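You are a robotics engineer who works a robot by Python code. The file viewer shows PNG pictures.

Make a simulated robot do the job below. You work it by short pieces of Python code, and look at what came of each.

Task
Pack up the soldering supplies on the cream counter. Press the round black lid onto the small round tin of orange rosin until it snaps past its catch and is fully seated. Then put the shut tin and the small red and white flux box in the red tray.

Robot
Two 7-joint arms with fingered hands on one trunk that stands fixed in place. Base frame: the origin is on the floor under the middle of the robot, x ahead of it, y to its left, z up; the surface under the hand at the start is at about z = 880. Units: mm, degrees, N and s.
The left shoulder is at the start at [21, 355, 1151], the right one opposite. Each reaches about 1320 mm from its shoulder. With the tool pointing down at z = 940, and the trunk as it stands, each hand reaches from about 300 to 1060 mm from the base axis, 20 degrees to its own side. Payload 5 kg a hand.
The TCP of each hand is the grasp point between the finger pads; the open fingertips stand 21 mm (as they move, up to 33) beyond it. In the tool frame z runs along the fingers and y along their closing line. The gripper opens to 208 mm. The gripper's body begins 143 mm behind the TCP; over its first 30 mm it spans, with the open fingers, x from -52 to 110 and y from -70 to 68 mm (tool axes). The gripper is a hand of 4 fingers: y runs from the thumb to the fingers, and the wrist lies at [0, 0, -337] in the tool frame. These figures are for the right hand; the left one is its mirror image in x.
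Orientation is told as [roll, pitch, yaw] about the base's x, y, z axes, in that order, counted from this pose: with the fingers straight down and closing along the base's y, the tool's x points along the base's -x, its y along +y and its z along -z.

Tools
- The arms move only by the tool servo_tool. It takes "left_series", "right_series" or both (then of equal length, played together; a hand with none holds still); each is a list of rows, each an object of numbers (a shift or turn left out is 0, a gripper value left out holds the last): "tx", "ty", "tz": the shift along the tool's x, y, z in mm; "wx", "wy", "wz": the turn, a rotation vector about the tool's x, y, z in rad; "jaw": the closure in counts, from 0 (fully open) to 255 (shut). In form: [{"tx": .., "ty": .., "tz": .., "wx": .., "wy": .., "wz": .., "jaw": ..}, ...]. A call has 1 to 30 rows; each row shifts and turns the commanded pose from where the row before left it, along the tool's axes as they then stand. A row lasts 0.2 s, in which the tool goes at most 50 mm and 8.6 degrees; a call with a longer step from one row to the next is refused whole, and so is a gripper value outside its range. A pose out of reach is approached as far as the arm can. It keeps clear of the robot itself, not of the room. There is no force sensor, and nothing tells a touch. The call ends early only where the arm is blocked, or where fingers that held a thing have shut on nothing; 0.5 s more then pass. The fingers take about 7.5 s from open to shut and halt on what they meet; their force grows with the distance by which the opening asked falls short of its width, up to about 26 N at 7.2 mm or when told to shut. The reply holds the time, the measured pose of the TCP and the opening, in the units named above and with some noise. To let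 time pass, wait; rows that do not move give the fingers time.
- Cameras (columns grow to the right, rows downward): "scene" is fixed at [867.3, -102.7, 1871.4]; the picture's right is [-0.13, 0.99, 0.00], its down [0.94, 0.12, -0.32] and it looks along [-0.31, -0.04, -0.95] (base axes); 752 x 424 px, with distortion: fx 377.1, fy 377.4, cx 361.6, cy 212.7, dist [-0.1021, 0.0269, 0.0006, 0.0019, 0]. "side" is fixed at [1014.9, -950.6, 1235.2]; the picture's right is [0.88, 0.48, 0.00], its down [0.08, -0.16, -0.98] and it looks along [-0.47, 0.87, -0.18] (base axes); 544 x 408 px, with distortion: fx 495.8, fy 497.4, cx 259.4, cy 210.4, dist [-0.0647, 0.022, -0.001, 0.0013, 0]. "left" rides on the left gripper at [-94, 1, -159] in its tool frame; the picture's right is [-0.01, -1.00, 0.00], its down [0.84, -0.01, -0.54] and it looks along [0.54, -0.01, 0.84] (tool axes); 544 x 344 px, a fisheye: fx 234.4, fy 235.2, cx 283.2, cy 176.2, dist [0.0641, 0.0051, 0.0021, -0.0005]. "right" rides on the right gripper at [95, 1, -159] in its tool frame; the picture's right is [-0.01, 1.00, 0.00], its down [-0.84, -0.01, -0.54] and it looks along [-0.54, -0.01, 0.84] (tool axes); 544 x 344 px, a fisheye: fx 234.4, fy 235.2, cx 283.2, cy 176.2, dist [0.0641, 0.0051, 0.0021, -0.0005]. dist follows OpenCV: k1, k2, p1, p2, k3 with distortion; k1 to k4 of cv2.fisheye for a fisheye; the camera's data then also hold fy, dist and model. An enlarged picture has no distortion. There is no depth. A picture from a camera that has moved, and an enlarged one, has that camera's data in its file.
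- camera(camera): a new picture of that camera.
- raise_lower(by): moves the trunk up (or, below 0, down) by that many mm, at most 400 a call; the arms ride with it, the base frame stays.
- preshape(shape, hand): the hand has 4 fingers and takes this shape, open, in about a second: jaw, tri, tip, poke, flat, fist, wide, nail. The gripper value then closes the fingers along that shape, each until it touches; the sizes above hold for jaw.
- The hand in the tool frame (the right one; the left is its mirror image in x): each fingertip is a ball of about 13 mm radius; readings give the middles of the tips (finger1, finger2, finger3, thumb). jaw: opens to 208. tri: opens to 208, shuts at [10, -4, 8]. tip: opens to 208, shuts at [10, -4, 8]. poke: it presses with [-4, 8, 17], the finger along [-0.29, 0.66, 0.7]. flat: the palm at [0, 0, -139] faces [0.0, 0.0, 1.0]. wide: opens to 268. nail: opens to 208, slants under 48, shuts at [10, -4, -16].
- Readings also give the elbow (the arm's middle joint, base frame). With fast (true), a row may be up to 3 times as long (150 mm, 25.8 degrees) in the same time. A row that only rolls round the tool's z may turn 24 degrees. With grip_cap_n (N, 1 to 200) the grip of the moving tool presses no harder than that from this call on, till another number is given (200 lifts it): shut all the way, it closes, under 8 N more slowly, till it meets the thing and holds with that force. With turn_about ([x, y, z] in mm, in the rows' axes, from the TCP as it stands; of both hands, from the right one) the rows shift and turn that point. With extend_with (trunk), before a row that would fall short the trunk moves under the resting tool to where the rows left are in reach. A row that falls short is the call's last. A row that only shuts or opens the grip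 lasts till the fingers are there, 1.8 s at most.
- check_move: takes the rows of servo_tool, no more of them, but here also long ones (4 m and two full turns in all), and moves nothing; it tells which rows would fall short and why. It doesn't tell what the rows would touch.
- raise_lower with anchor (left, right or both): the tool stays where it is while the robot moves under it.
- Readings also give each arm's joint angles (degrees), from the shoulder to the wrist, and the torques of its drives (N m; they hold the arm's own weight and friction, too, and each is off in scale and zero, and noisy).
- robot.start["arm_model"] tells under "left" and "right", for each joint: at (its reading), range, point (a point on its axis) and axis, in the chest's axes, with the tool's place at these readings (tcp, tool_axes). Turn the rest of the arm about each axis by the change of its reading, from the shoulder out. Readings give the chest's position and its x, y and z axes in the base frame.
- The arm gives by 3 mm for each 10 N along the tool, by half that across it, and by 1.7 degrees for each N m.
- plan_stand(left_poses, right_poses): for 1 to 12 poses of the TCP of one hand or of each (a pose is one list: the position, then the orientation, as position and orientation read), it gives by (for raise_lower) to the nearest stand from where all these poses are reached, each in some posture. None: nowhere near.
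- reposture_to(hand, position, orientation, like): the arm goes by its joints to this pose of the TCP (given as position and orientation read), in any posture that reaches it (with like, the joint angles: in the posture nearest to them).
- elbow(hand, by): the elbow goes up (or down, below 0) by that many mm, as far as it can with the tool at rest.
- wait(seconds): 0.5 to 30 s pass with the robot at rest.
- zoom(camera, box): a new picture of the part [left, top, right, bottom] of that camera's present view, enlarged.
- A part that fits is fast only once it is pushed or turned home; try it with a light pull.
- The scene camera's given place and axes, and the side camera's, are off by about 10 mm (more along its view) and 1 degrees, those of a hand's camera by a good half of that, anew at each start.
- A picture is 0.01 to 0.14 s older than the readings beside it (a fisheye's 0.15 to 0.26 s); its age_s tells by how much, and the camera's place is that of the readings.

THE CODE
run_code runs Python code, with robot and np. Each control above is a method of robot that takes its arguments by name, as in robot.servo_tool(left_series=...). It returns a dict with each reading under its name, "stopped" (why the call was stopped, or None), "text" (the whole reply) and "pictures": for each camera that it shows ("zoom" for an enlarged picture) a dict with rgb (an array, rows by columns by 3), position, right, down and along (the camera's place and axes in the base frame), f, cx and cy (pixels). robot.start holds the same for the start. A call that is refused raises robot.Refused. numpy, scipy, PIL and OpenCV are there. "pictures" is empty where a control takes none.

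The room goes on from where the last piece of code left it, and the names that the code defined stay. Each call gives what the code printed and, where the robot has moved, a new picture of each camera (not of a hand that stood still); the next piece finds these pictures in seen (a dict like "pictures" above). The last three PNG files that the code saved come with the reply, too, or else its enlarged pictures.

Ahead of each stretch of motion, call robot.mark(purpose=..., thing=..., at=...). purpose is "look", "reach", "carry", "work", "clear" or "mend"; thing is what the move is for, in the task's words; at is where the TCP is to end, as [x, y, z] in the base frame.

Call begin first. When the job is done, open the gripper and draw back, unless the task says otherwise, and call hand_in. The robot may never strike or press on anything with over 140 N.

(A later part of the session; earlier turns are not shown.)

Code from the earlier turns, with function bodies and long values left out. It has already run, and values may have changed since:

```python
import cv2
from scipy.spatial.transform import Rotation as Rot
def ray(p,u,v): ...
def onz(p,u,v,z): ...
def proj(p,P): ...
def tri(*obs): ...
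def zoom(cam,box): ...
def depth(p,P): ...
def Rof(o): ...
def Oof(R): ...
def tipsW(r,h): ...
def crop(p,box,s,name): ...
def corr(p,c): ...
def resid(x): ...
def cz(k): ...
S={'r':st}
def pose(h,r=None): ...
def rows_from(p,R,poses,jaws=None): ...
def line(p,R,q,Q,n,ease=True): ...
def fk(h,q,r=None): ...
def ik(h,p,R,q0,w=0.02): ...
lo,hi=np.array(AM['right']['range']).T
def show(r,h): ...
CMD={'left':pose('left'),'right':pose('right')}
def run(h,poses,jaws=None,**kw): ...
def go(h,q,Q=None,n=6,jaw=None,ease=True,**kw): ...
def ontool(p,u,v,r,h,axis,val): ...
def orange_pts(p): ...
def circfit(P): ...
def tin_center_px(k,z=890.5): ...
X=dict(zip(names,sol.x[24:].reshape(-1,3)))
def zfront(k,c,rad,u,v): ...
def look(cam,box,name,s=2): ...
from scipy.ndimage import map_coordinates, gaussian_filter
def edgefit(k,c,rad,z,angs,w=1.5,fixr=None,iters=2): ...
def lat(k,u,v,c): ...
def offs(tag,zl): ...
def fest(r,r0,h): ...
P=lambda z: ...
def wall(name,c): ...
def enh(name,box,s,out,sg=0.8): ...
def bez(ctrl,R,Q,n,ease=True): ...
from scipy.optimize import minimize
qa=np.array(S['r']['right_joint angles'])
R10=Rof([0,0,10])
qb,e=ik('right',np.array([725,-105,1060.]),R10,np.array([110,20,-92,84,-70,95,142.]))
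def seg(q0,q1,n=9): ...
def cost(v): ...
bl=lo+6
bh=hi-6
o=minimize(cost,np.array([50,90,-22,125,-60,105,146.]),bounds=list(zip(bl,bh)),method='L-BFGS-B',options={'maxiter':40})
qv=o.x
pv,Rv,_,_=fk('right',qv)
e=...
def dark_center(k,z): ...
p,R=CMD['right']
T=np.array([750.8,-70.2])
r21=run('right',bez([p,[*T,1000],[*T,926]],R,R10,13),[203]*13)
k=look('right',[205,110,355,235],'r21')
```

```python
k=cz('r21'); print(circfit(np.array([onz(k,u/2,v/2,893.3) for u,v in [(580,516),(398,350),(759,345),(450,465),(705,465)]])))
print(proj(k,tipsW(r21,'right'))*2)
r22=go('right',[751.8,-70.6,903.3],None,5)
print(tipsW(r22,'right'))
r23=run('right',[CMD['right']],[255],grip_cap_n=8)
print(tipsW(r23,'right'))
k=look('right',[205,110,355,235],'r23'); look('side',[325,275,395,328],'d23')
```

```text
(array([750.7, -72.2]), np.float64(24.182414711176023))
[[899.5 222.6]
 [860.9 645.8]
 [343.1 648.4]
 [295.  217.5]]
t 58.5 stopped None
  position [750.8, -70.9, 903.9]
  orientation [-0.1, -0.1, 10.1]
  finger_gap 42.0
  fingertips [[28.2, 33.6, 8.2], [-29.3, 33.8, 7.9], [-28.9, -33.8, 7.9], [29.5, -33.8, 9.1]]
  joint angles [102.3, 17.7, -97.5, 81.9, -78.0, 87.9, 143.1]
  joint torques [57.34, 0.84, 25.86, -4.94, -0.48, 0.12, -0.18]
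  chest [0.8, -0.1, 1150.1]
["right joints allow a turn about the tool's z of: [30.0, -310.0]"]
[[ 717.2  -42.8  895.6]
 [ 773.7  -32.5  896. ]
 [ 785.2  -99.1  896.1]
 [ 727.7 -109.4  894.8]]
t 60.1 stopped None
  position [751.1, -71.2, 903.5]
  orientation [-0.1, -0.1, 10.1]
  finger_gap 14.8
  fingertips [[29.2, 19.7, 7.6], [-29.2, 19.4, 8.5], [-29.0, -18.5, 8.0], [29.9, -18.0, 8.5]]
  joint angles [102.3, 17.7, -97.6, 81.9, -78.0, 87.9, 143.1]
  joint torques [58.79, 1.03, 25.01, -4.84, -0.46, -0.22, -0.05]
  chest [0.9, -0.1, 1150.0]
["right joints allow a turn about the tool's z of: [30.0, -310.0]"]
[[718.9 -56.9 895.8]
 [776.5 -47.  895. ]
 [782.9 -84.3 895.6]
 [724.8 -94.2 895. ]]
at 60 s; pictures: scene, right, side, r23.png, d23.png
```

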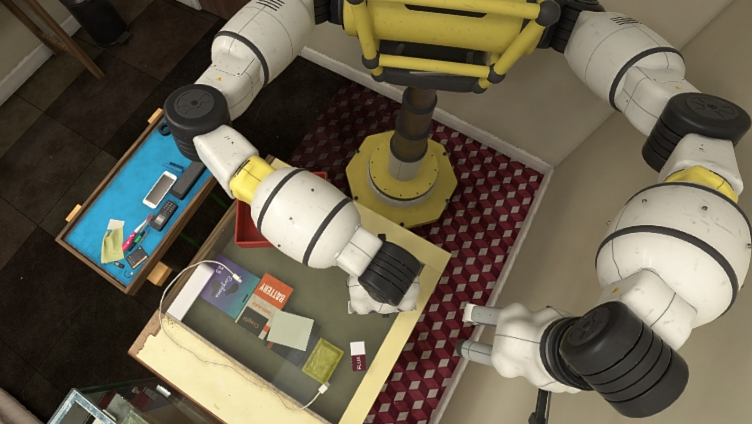

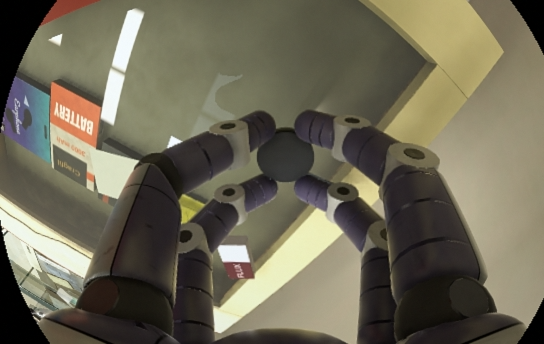

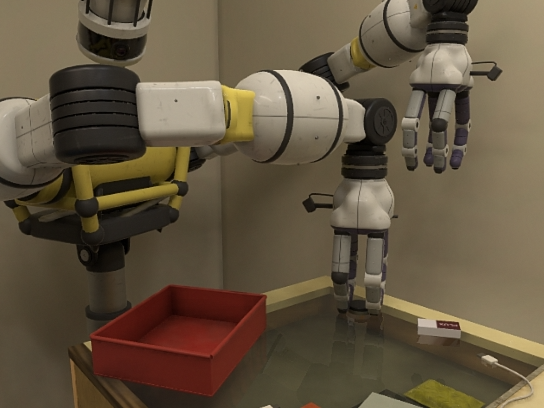

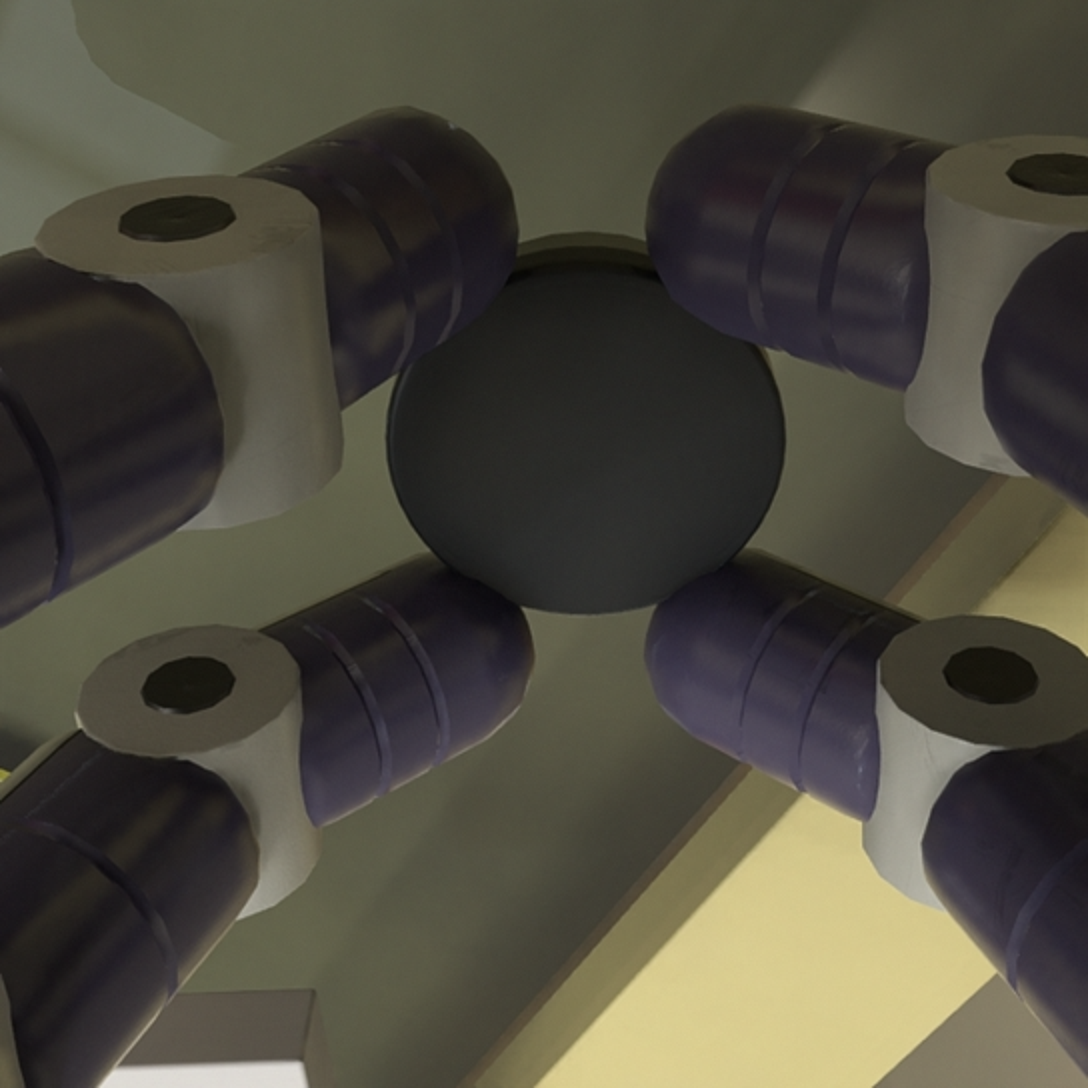

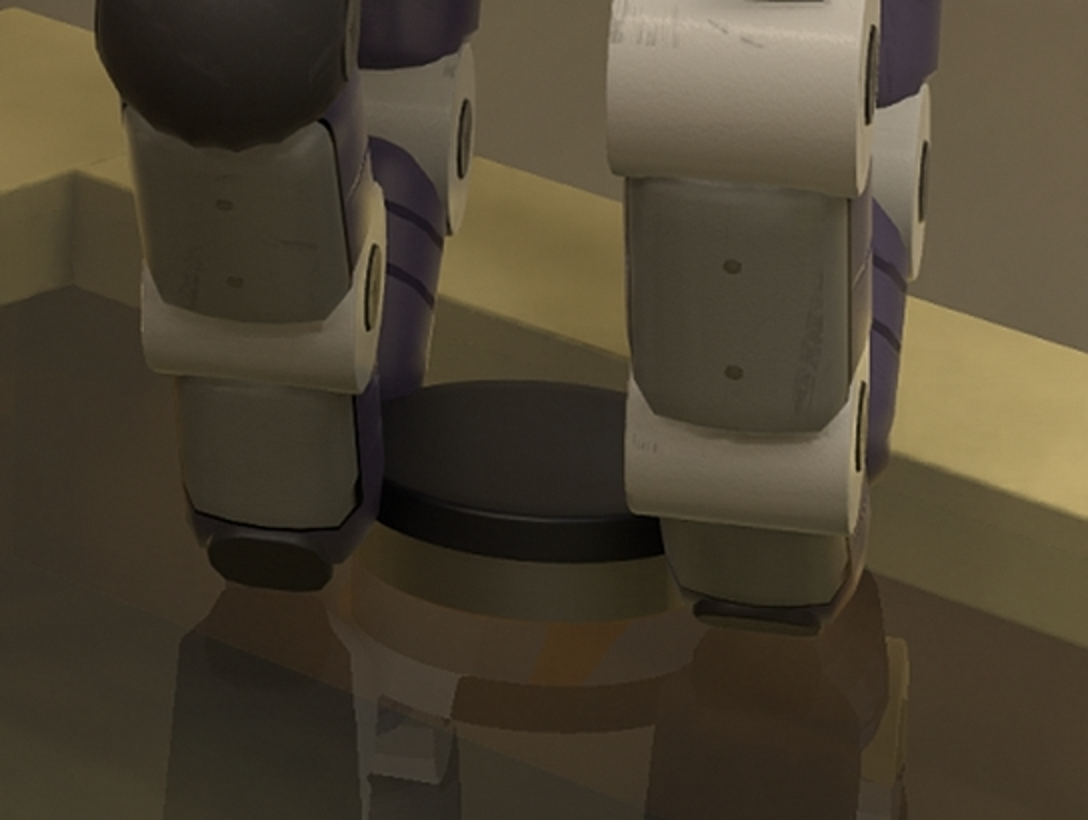

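```python
TC=np.mean([X[k] for k in ('t0','t1','t2','t3')],0); ux=np.array([np.cos(np.radians(10.2)),np.sin(np.radians(10.2)),0]); uy=np.array([-ux[1],ux[0],0])
TT=TC-35*ux; print(TC,TT)
robot.mark(purpose="carry",thing="shut rosin tin",at=[float(TT[0]),float(TT[1]),908])
p,R=CMD['right']
r24=run('right',[(p+[0,0,z],R) for z in (3,9,17,24,28)])
k=look('right',[205,110,355,235],'r24'); look('side',[325,275,395,328],'d24'); look('left',[370,92,426,148],'l24')
```

```text
[ 556.7 -360.6  938.8] [ 522.3 -366.8  938.8]
t 61.4 stopped None
  position [751.6, -69.9, 931.9]
  orientation [0.0, -0.1, 10.1]
  finger_gap 14.8
  fingertips [[29.2, 19.7, 7.6], [-28.6, 19.1, 7.1], [-28.6, -19.3, 7.5], [29.9, -18.0, 8.5]]
  joint angles [103.8, 17.5, -96.6, 81.1, -76.8, 89.6, 142.7]
  joint torques [58.7, 0.23, 25.81, -5.85, -0.37, 0.04, 0.03]
  chest [1.0, -0.1, 1150.1]
["right joints allow a turn about the tool's z of: [30.0, -310.0]"]
at 61 s; pictures: scene, right, side, r24.png, d24.png, l24.png
```

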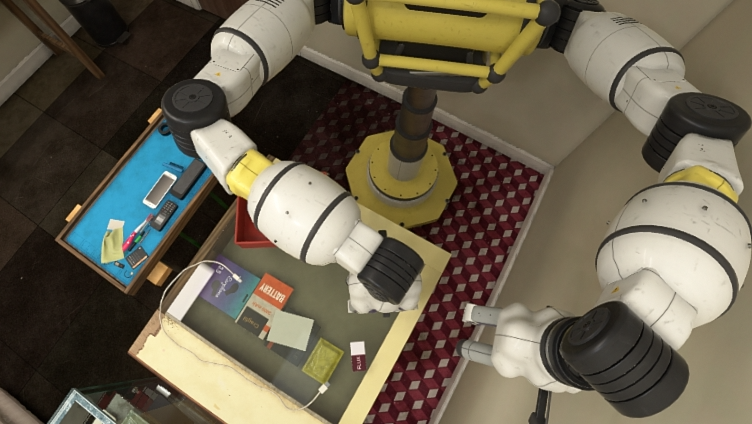

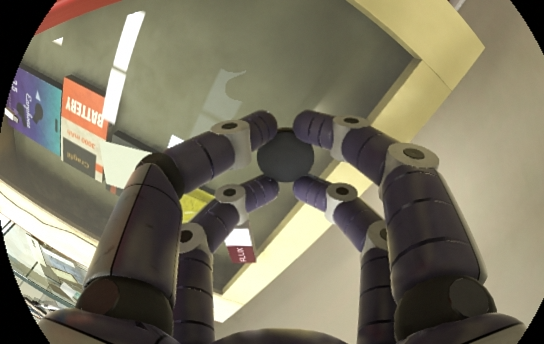

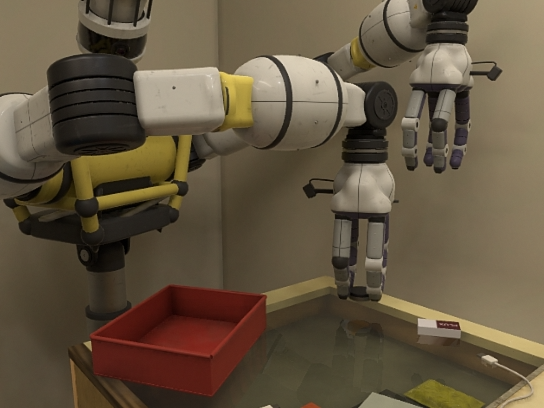

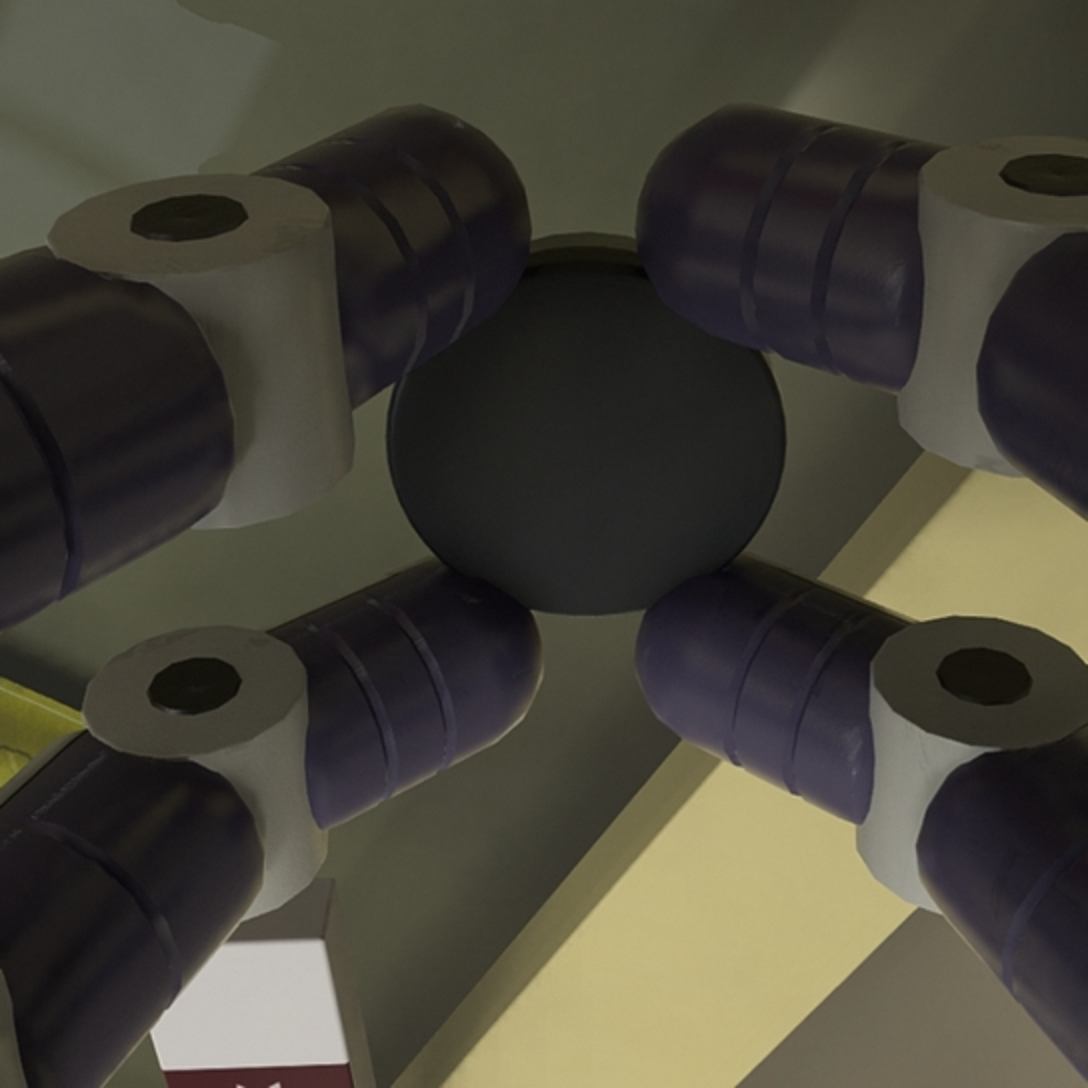

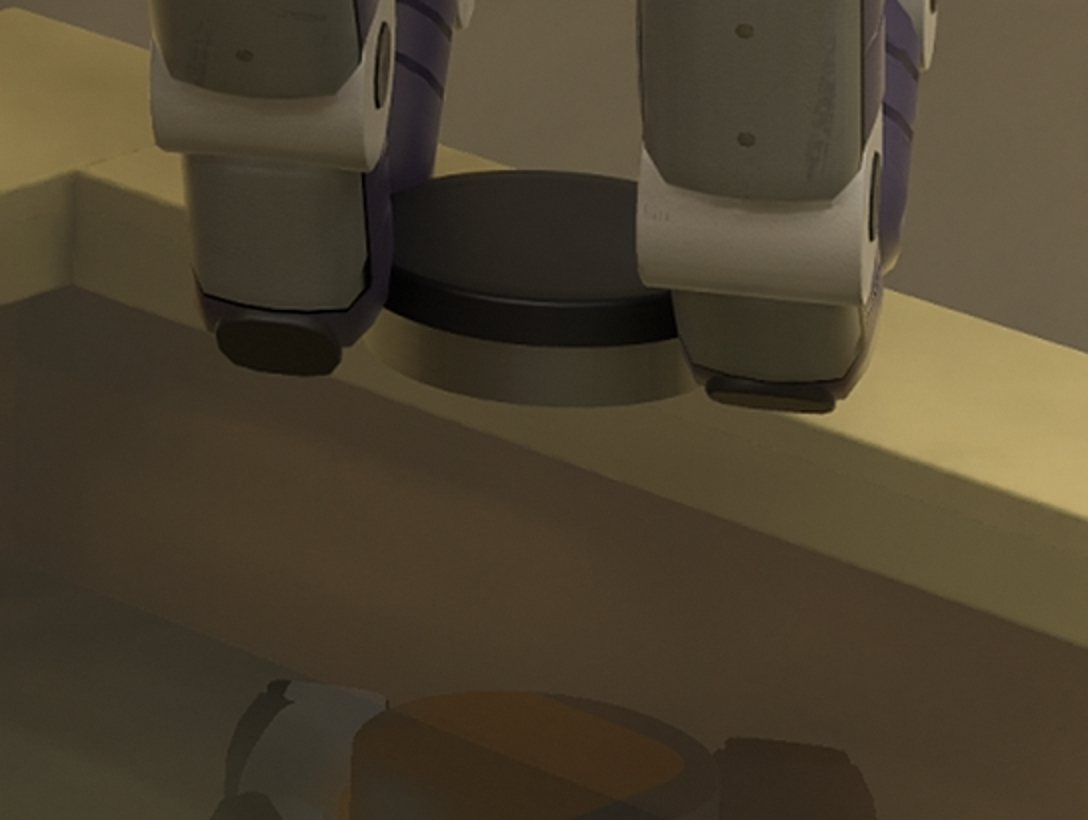

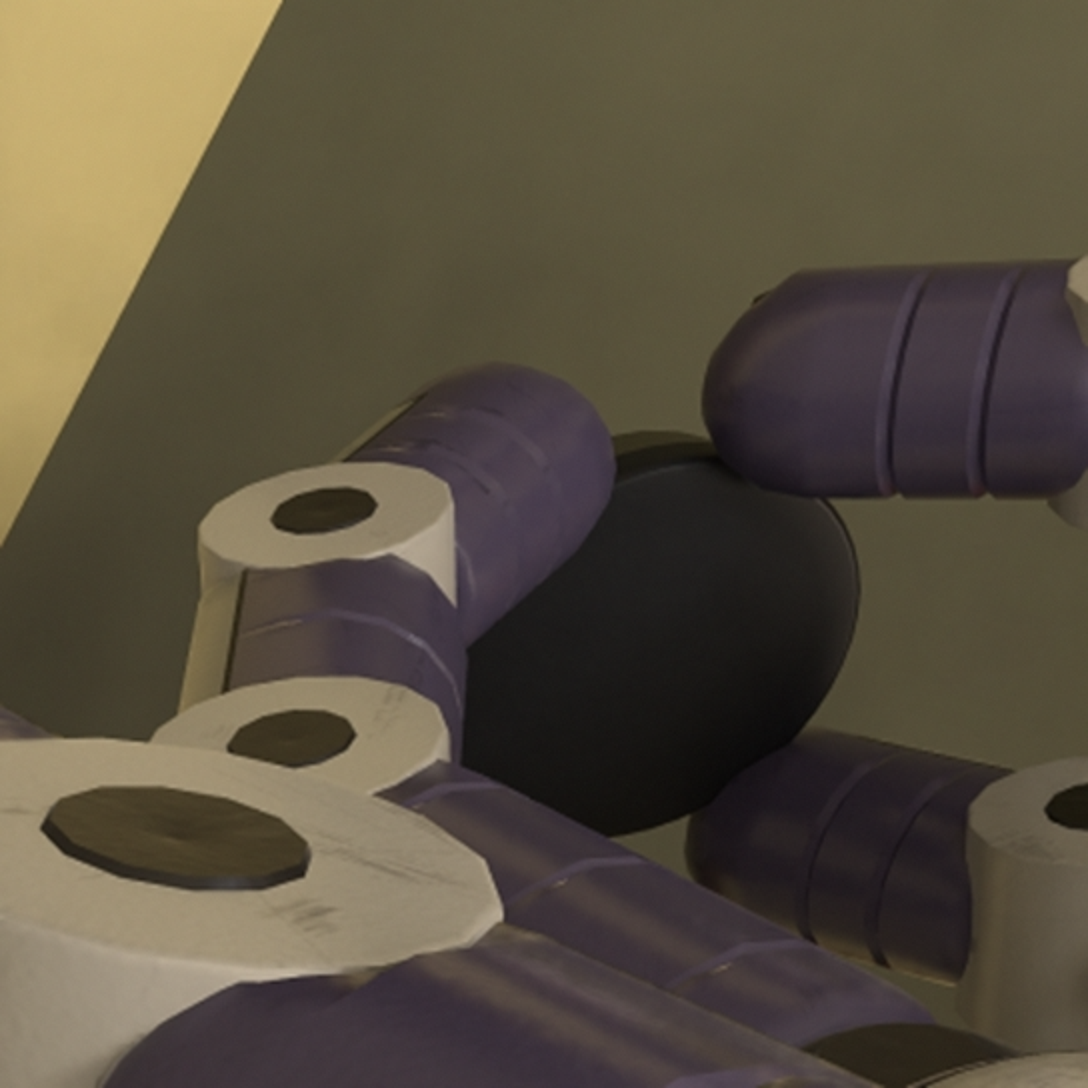

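```python
p,R=CMD['right']
ps=bez([p,p+[0,0,75],[640,-215,1020],[TT[0],TT[1],1035],[TT[0],TT[1],1010],[TT[0],TT[1],980]],R,R10,16,ease=False)
# finish with a straight descent, and ease the whole path
pts_=np.array([p]+[a for a,_ in bez([p,p+[0,0,75],[640,-215,1020],[TT[0],TT[1],1035],[TT[0],TT[1],1010],[TT[0],TT[1],980]],R,R10,100,ease=False)]+[[TT[0],TT[1],922]])
def along(pts_,R,Q,n):
    L=np.r_[0,np.cumsum(np.linalg.norm(np.diff(pts_,axis=0),axis=1))]; L/=L[-1]; w=Rot.from_matrix(R.T@Q).as_rotvec(); o=[]
    for i in range(1,n+1):
        s=0.5-0.5*np.cos(np.pi*i/n); o.append((np.array([np.interp(s,L,pts_[:,j]) for j in range(3)]),R@Rot.from_rotvec(w*s).as_matrix()))
    return o
ps=along(pts_,R,R10,24)
print(np.array([[(a-TC)@ux,(a-TC)@uy,a[2]] for a,_ in ps]))
c=robot.check_move(right_series=rows_from(p,R,ps))['text']; print(c)
assert 'every row is in reach' in c
r25=run('right',ps)
look('right',[130,0,440,260],'r25'); look('side',[80,255,280,405],'d25')
```

```text
[[ 243.2  250.8  933.4]
 [ 242.6  250.2  939.4]
 [ 239.9  247.8  948.9]
 [ 233.7  242.2  959.9]
 [ 223.5  233.   970.7]
 [ 209.8  220.6  980.4]
 [ 193.4  205.8  988.8]
 [ 174.7  189.   996.1]
 [ 154.2  170.5 1002.3]
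 [ 132.3  150.8 1007.4]
 [ 109.6  130.3 1011.6]
 [  86.3  109.3 1014.8]
 [  63.    88.3 1016.9]
 [  40.1   67.6 1017.8]
 [  17.9   47.6 1017.3]
 [  -3.    28.8 1014.7]
 [ -21.9   11.8 1008.3]
 [ -34.1    0.8  992.5]
 [ -35.     0.   971.8]
 [ -35.     0.   954.3]
 [ -35.     0.   940.3]
 [ -35.     0.   930.2]
 [ -35.     0.   924.1]
 [ -35.     0.   922. ]]
every row is in reach
right fingertips at the last pose, as now bent (base frame): [[491.0, -353.0, 914.0], [548.0, -343.0, 915.0], [554.0, -380.0, 915.0], [496.0, -390.0, 914.0]]
t 66.5 stopped None
  position [523.7, -367.9, 922.0]
  orientation [-0.1, -0.1, 10.1]
  finger_gap 13.7
  fingertips [[29.2, 19.7, 7.6], [-28.9, 18.5, 8.3], [-28.6, -18.5, 7.3], [29.9, -18.0, 8.5]]
  joint angles [108.5, 60.1, -97.1, 125.7, -77.4, 91.9, 145.1]
  joint torques [37.8, -7.59, 23.63, -6.24, -0.66, 0.07, 0.12]
  chest [1.0, -0.1, 1150.5]
["right joints allow a turn about the tool's z of: [30.0, -320.0]"]
at 67 s; pictures: scene, right, side, r25.png, d25.png
```

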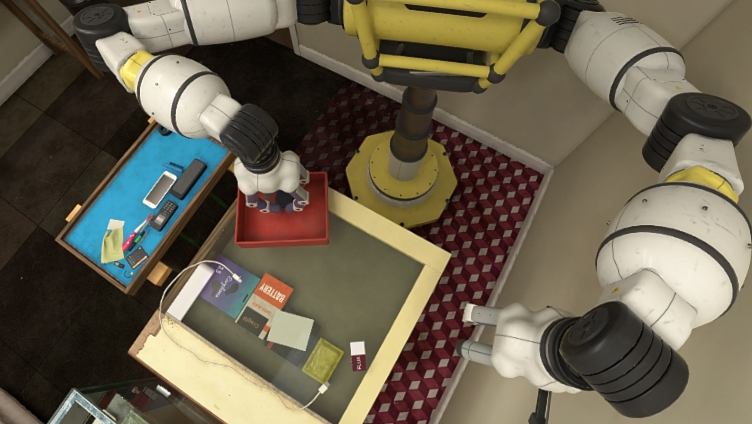

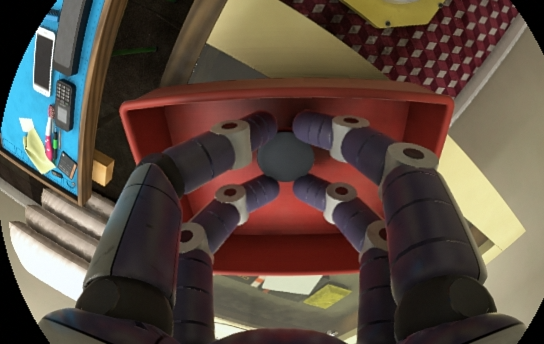

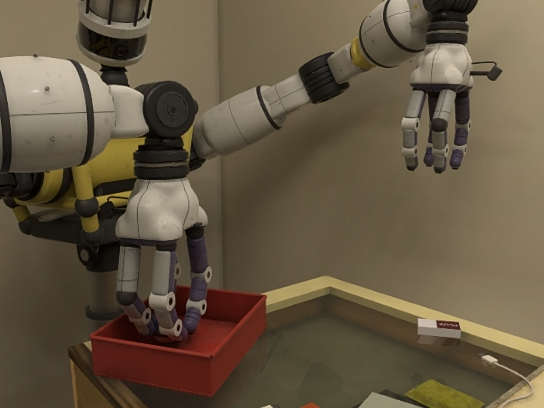

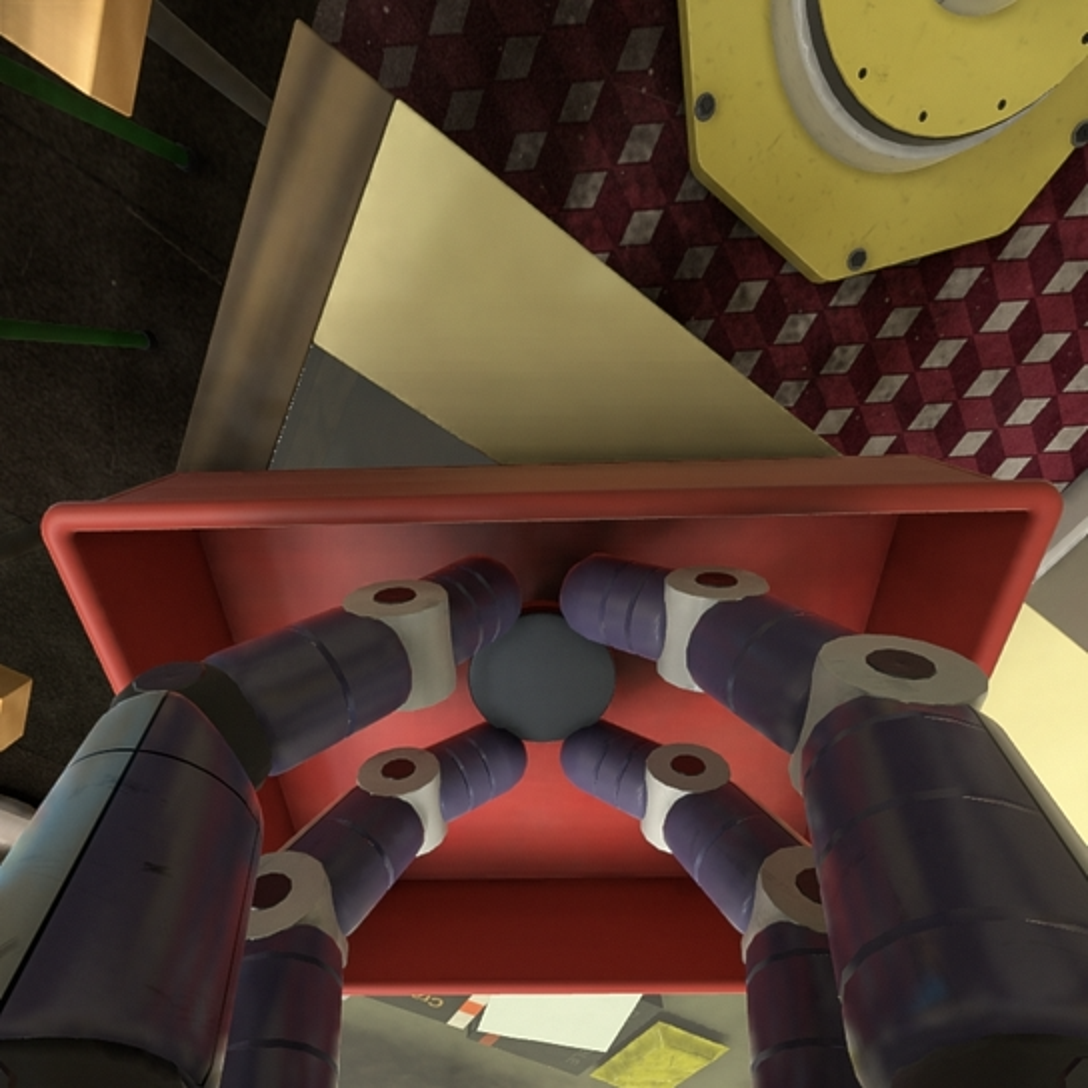

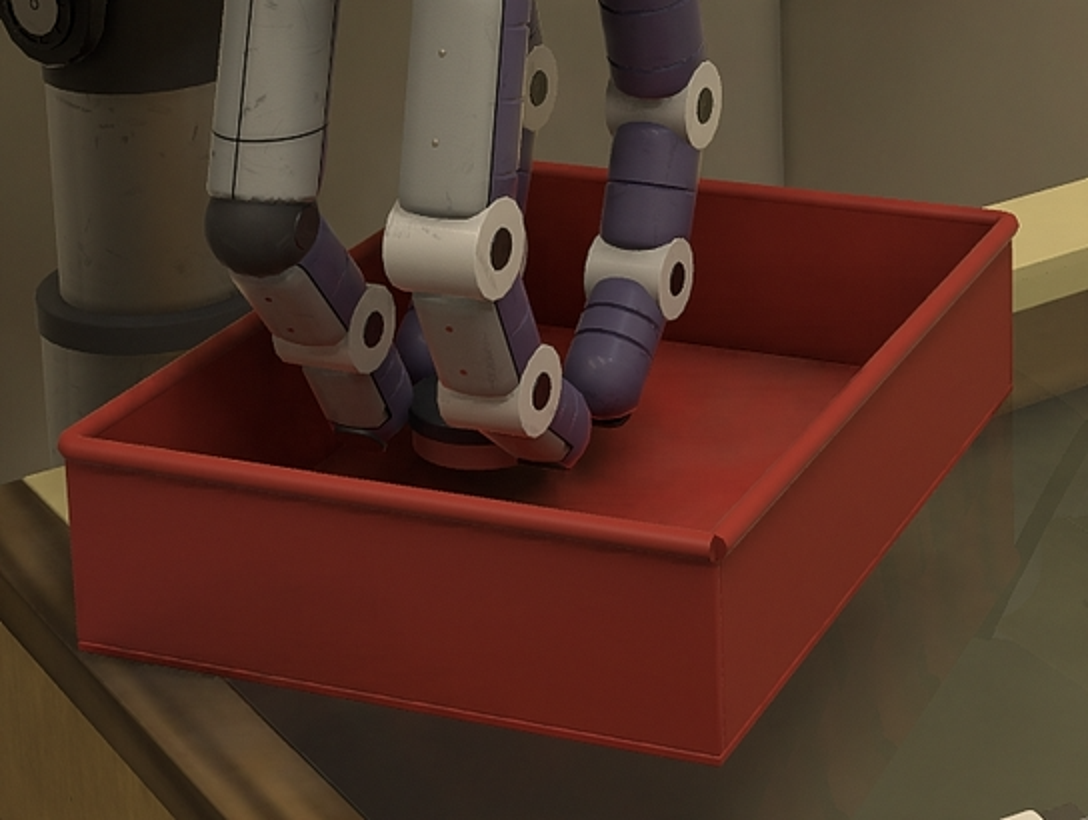

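```python
r26=go('right',[TT[0],TT[1],905.8],None,5)
print(fest(r26,r25,'right'))
look('right',[205,110,355,235],'r26'); look('side',[130,305,200,358],'d26')
```

```text
t 68.0 stopped None
  position [521.6, -367.4, 906.7]
  orientation [-0.1, -0.1, 10.1]
  finger_gap 13.4
  fingertips [[29.2, 19.7, 7.6], [-28.8, 18.0, 7.7], [-28.6, -18.5, 7.3], [29.9, -18.0, 8.5]]
  joint angles [107.2, 60.2, -97.6, 126.3, -78.9, 90.9, 145.6]
  joint torques [37.2, -6.67, 23.72, -5.67, -0.38, -0.06, -0.04]
  chest [1.0, -0.1, 1150.5]
["right joints allow a turn about the tool's z of: [20.0, -320.0]"]
[ 2.1  1.6 -0.7]
at 68 s; pictures: scene, right, side, r26.png, d26.png
```

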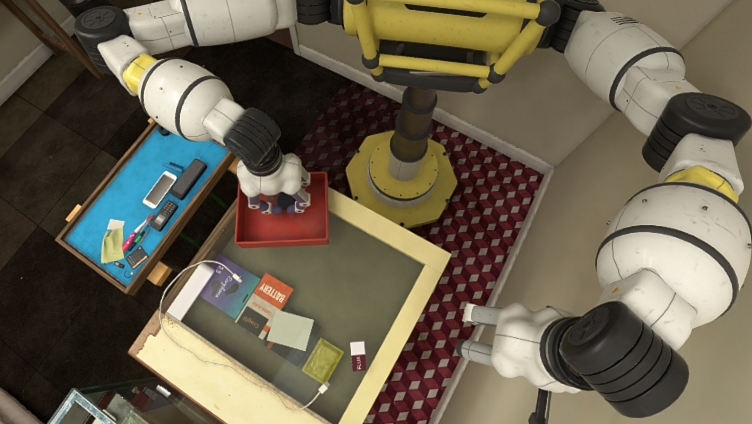

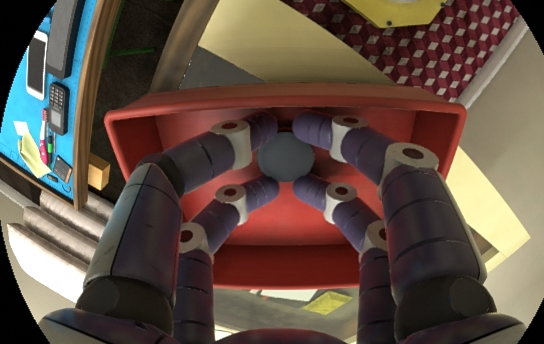

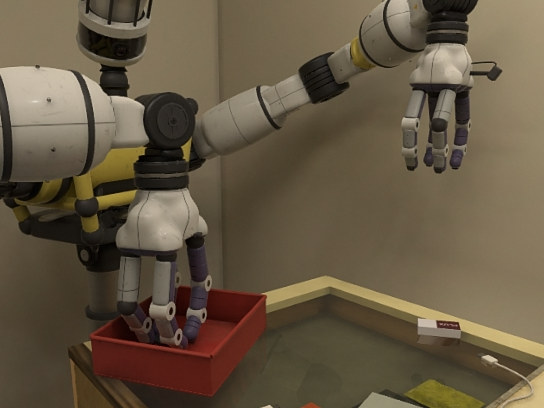

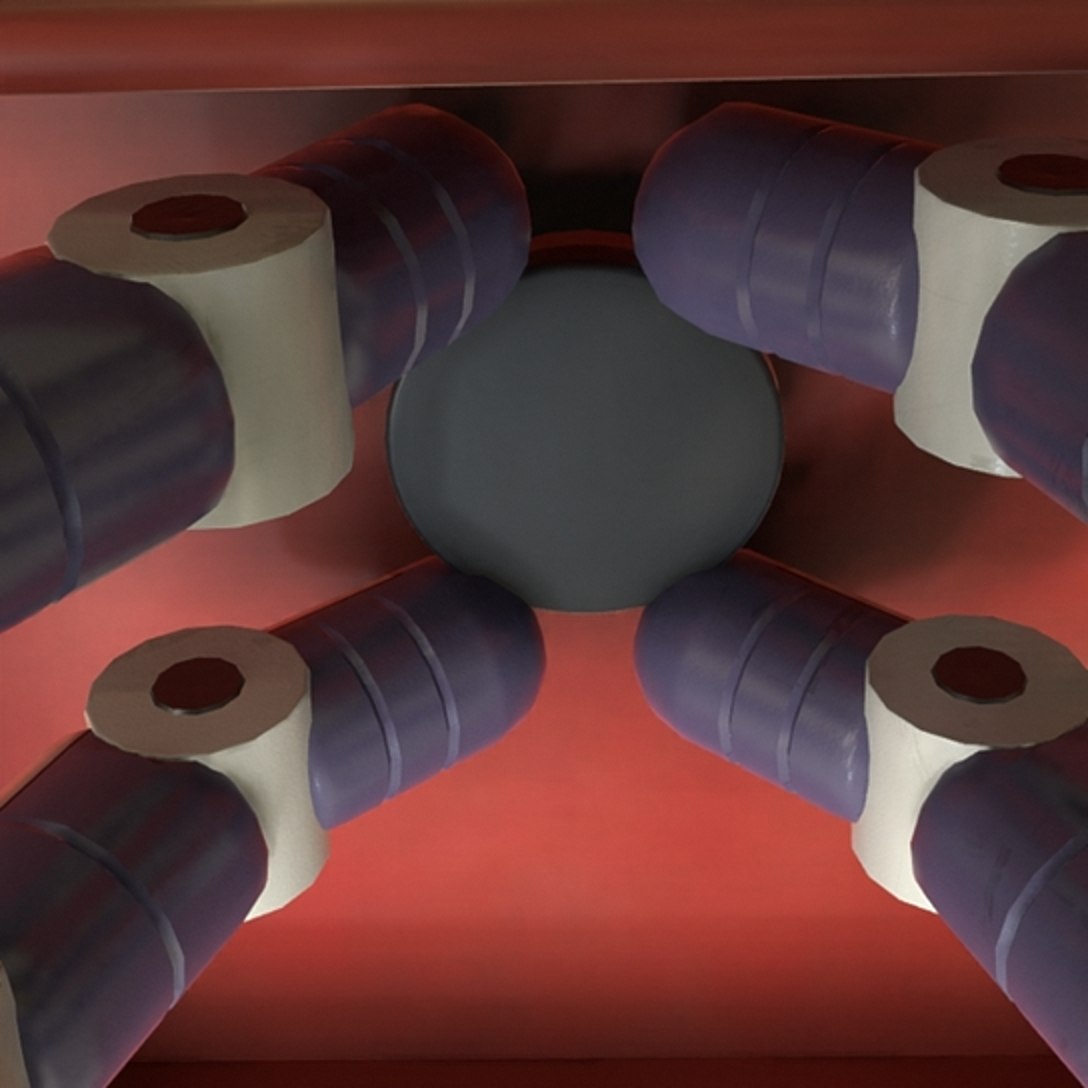

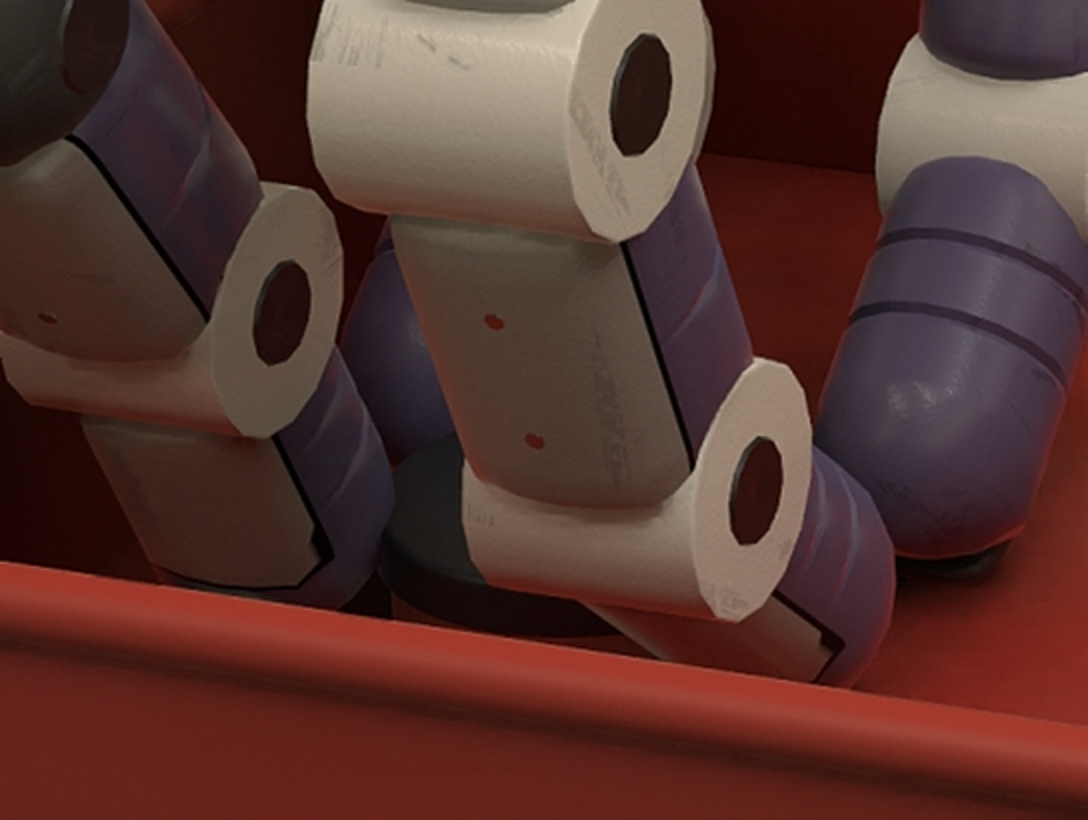

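```python
robot.mark(purpose="clear",thing="shut rosin tin",at=[float(TT[0]),float(TT[1]),985])
r27=run('right',[CMD['right']],[212])
assert r27['right_finger_gap']>30
look('right',[205,110,355,235],'r27',1)
BX=np.mean([X[k] for k in ('b0','b1','b2','b3')],0); RB=Rof([0,0,12.6]); print(BX)
robot.mark(purpose="reach",thing="red and white flux box",at=[float(BX[0]),float(BX[1]),904])
p,R=CMD['right']
a=[p[0],p[1],980]; b=[BX[0]+0.8,BX[1]-0.5,945]
pts_=np.array([p,a]+[q for q,_ in bez([a,[a[0],a[1],1010],[a[0],a[1],1035],[720,-232,1020],[b[0],b[1],1000],b],R,R,100,ease=False)]+[[b[0],b[1],926]])
ps=along(pts_,R,RB,26)
c=robot.check_move(right_series=rows_from(p,R,ps))['text']; print(c)
assert 'every row is in reach' in c
r28=run('right',ps,[None]*7+[187]*19)
print(tipsW(r28,'right'))
look('right',[205,100,365,225],'r28'); look('side',[395,285,486,353],'d28')
```

```text
t 69.2 stopped None
  position [521.6, -367.3, 907.0]
  orientation [-0.1, -0.1, 10.1]
  finger_gap 34.4
  fingertips [[29.3, 30.4, 9.0], [-29.2, 29.7, 9.1], [-29.0, -31.5, 9.3], [30.0, -29.9, 7.4]]
  joint angles [107.2, 60.2, -97.5, 126.3, -78.9, 90.9, 145.5]
  joint torques [36.35, -7.46, 21.85, -4.77, -0.37, -0.07, -0.12]
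  chest [1.0, -0.1, 1150.5]
["right joints allow a turn about the tool's z of: [20.0, -320.0]"]
[ 904.5 -107.   894.3]
every row is in reach
right fingertips at the last pose, as now bent (base frame): [[870.0, -84.0, 917.0], [927.0, -72.0, 917.0], [940.0, -132.0, 917.0], [883.0, -143.0, 918.0]]
t 74.9 stopped None
  position [904.6, -107.0, 925.0]
  orientation [0.3, 0.1, 12.7]
  finger_gap 54.2
  fingertips [[28.8, 41.2, 9.2], [-29.4, 40.2, 9.2], [-29.3, -40.7, 8.8], [29.9, -39.5, 7.9]]
  joint angles [100.2, 7.5, -97.0, 48.3, -78.7, 92.4, 117.7]
  joint torques [67.77, 1.29, 17.88, -6.08, -0.49, -0.14, -0.03]
  chest [0.9, -0.1, 1150.3]
["right joints allow a turn about the tool's z of: [50.0, -290.0]"]
[[ 867.4  -73.1  916.1]
 [ 924.4  -61.3  916. ]
 [ 942.1 -140.2  915.9]
 [ 884.1 -152.1  916.9]]
at 75 s; pictures: scene, right, side, r27.png, r28.png, d28.png
```

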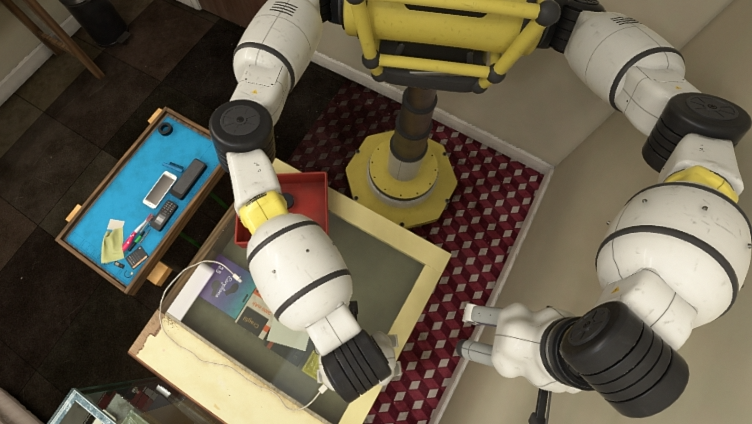

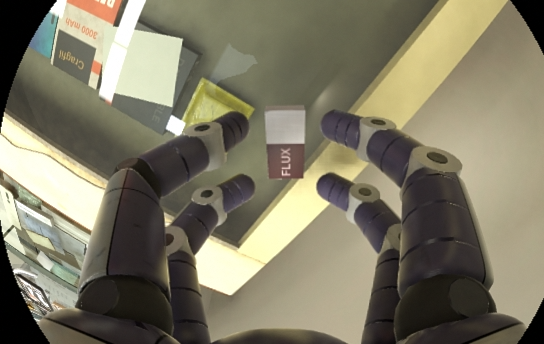

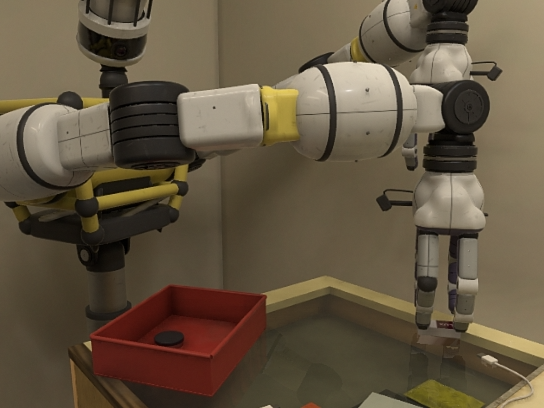

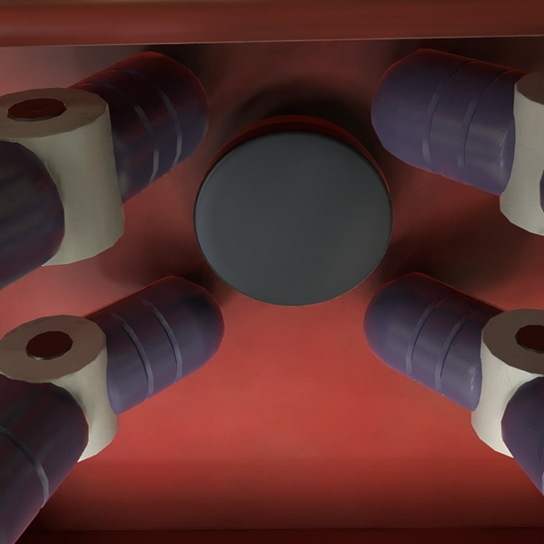

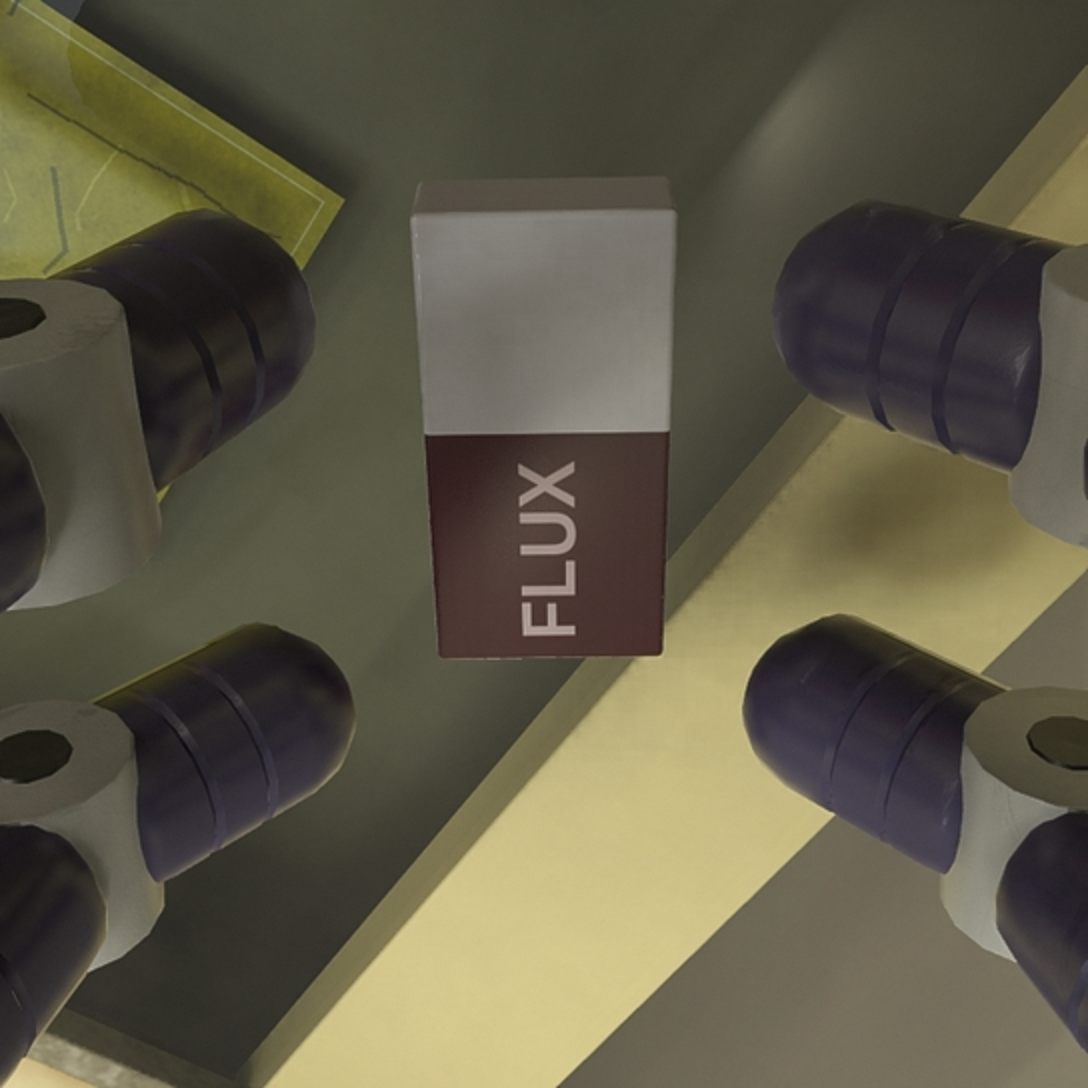

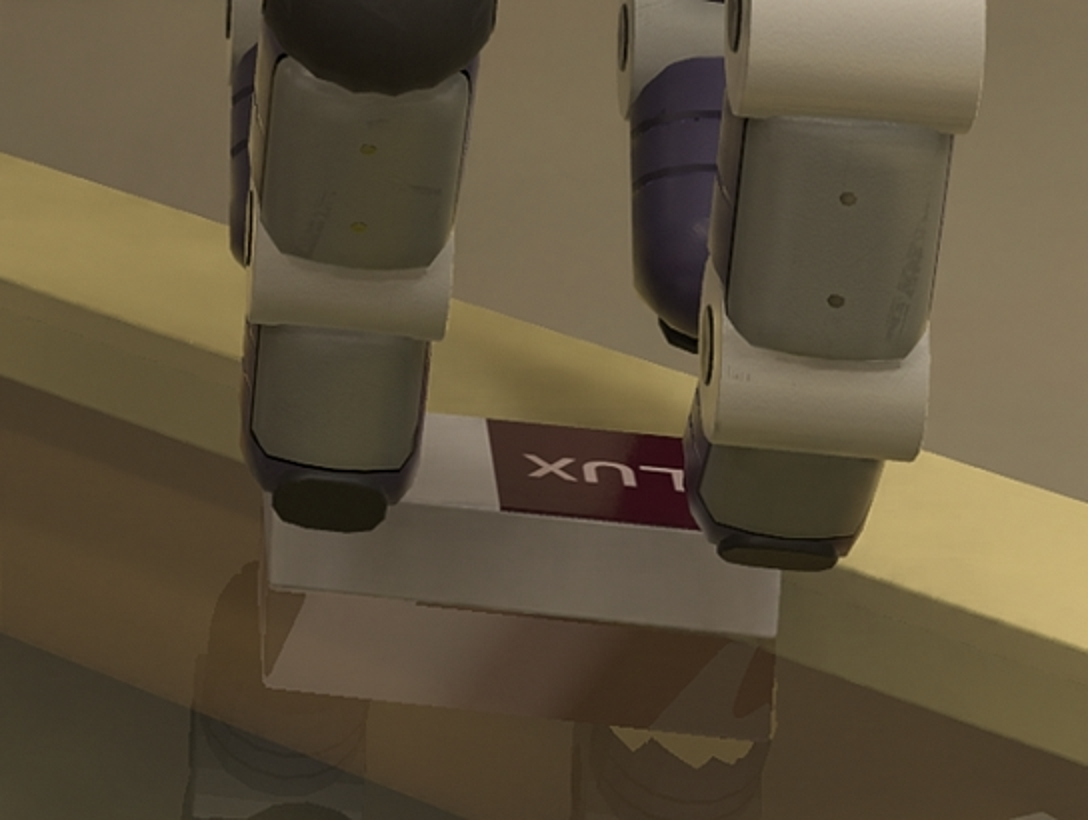

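```python
k=cz('r28'); Bc=np.array([onz(k,u/2,v/2,894.5) for u,v in [(412,213),(677,210),(662,656),(439,658)]]); print(Bc,Bc.mean(0))
r29=go('right',[904.2,-107.7,903.8],None,5)
print(tipsW(r29,'right'))
r30=run('right',[CMD['right']],[255],grip_cap_n=8)
look('right',[205,100,365,225],'r30'); look('side',[395,285,486,353],'d30')
```

```text
[[ 872.7 -134.   894.5]
 [ 865.2 -100.1  894.5]
 [ 933.6  -84.6  894.5]
 [ 941.2 -118.7  894.5]] [ 903.2 -109.3  894.5]
t 76.0 stopped None
  position [903.1, -106.6, 903.4]
  orientation [0.3, 0.1, 12.7]
  finger_gap 54.3
  fingertips [[28.8, 41.2, 9.2], [-29.4, 40.2, 9.2], [-29.3, -40.7, 8.8], [29.9, -39.5, 7.9]]
  joint angles [99.1, 7.9, -97.3, 49.3, -79.2, 91.1, 118.3]
  joint torques [65.5, 0.8, 18.04, -5.13, -0.4, 0.02, -0.04]
  chest [1.0, -0.0, 1150.3]
["right joints allow a turn about the tool's z of: [50.0, -290.0]"]
[[ 865.9  -72.7  894.5]
 [ 922.9  -60.9  894.4]
 [ 940.6 -139.8  894.3]
 [ 882.6 -151.7  895.3]]
t 77.7 stopped None
  position [903.9, -106.7, 903.8]
  orientation [0.3, 0.1, 12.7]
  finger_gap 32.2
  fingertips [[28.7, 28.5, 7.2], [-28.2, 26.5, 7.6], [-28.7, -29.6, 7.9], [29.8, -28.1, 7.9]]
  joint angles [99.0, 7.9, -97.3, 49.4, -79.2, 91.0, 118.4]
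  joint torques [66.24, -0.18, 18.62, -4.94, -0.53, 0.06, -0.03]
  chest [1.0, -0.1, 1150.3]
["right joints allow a turn about the tool's z of: [50.0, -290.0]"]
at 78 s; pictures: scene, right, side, r30.png, d30.png
```

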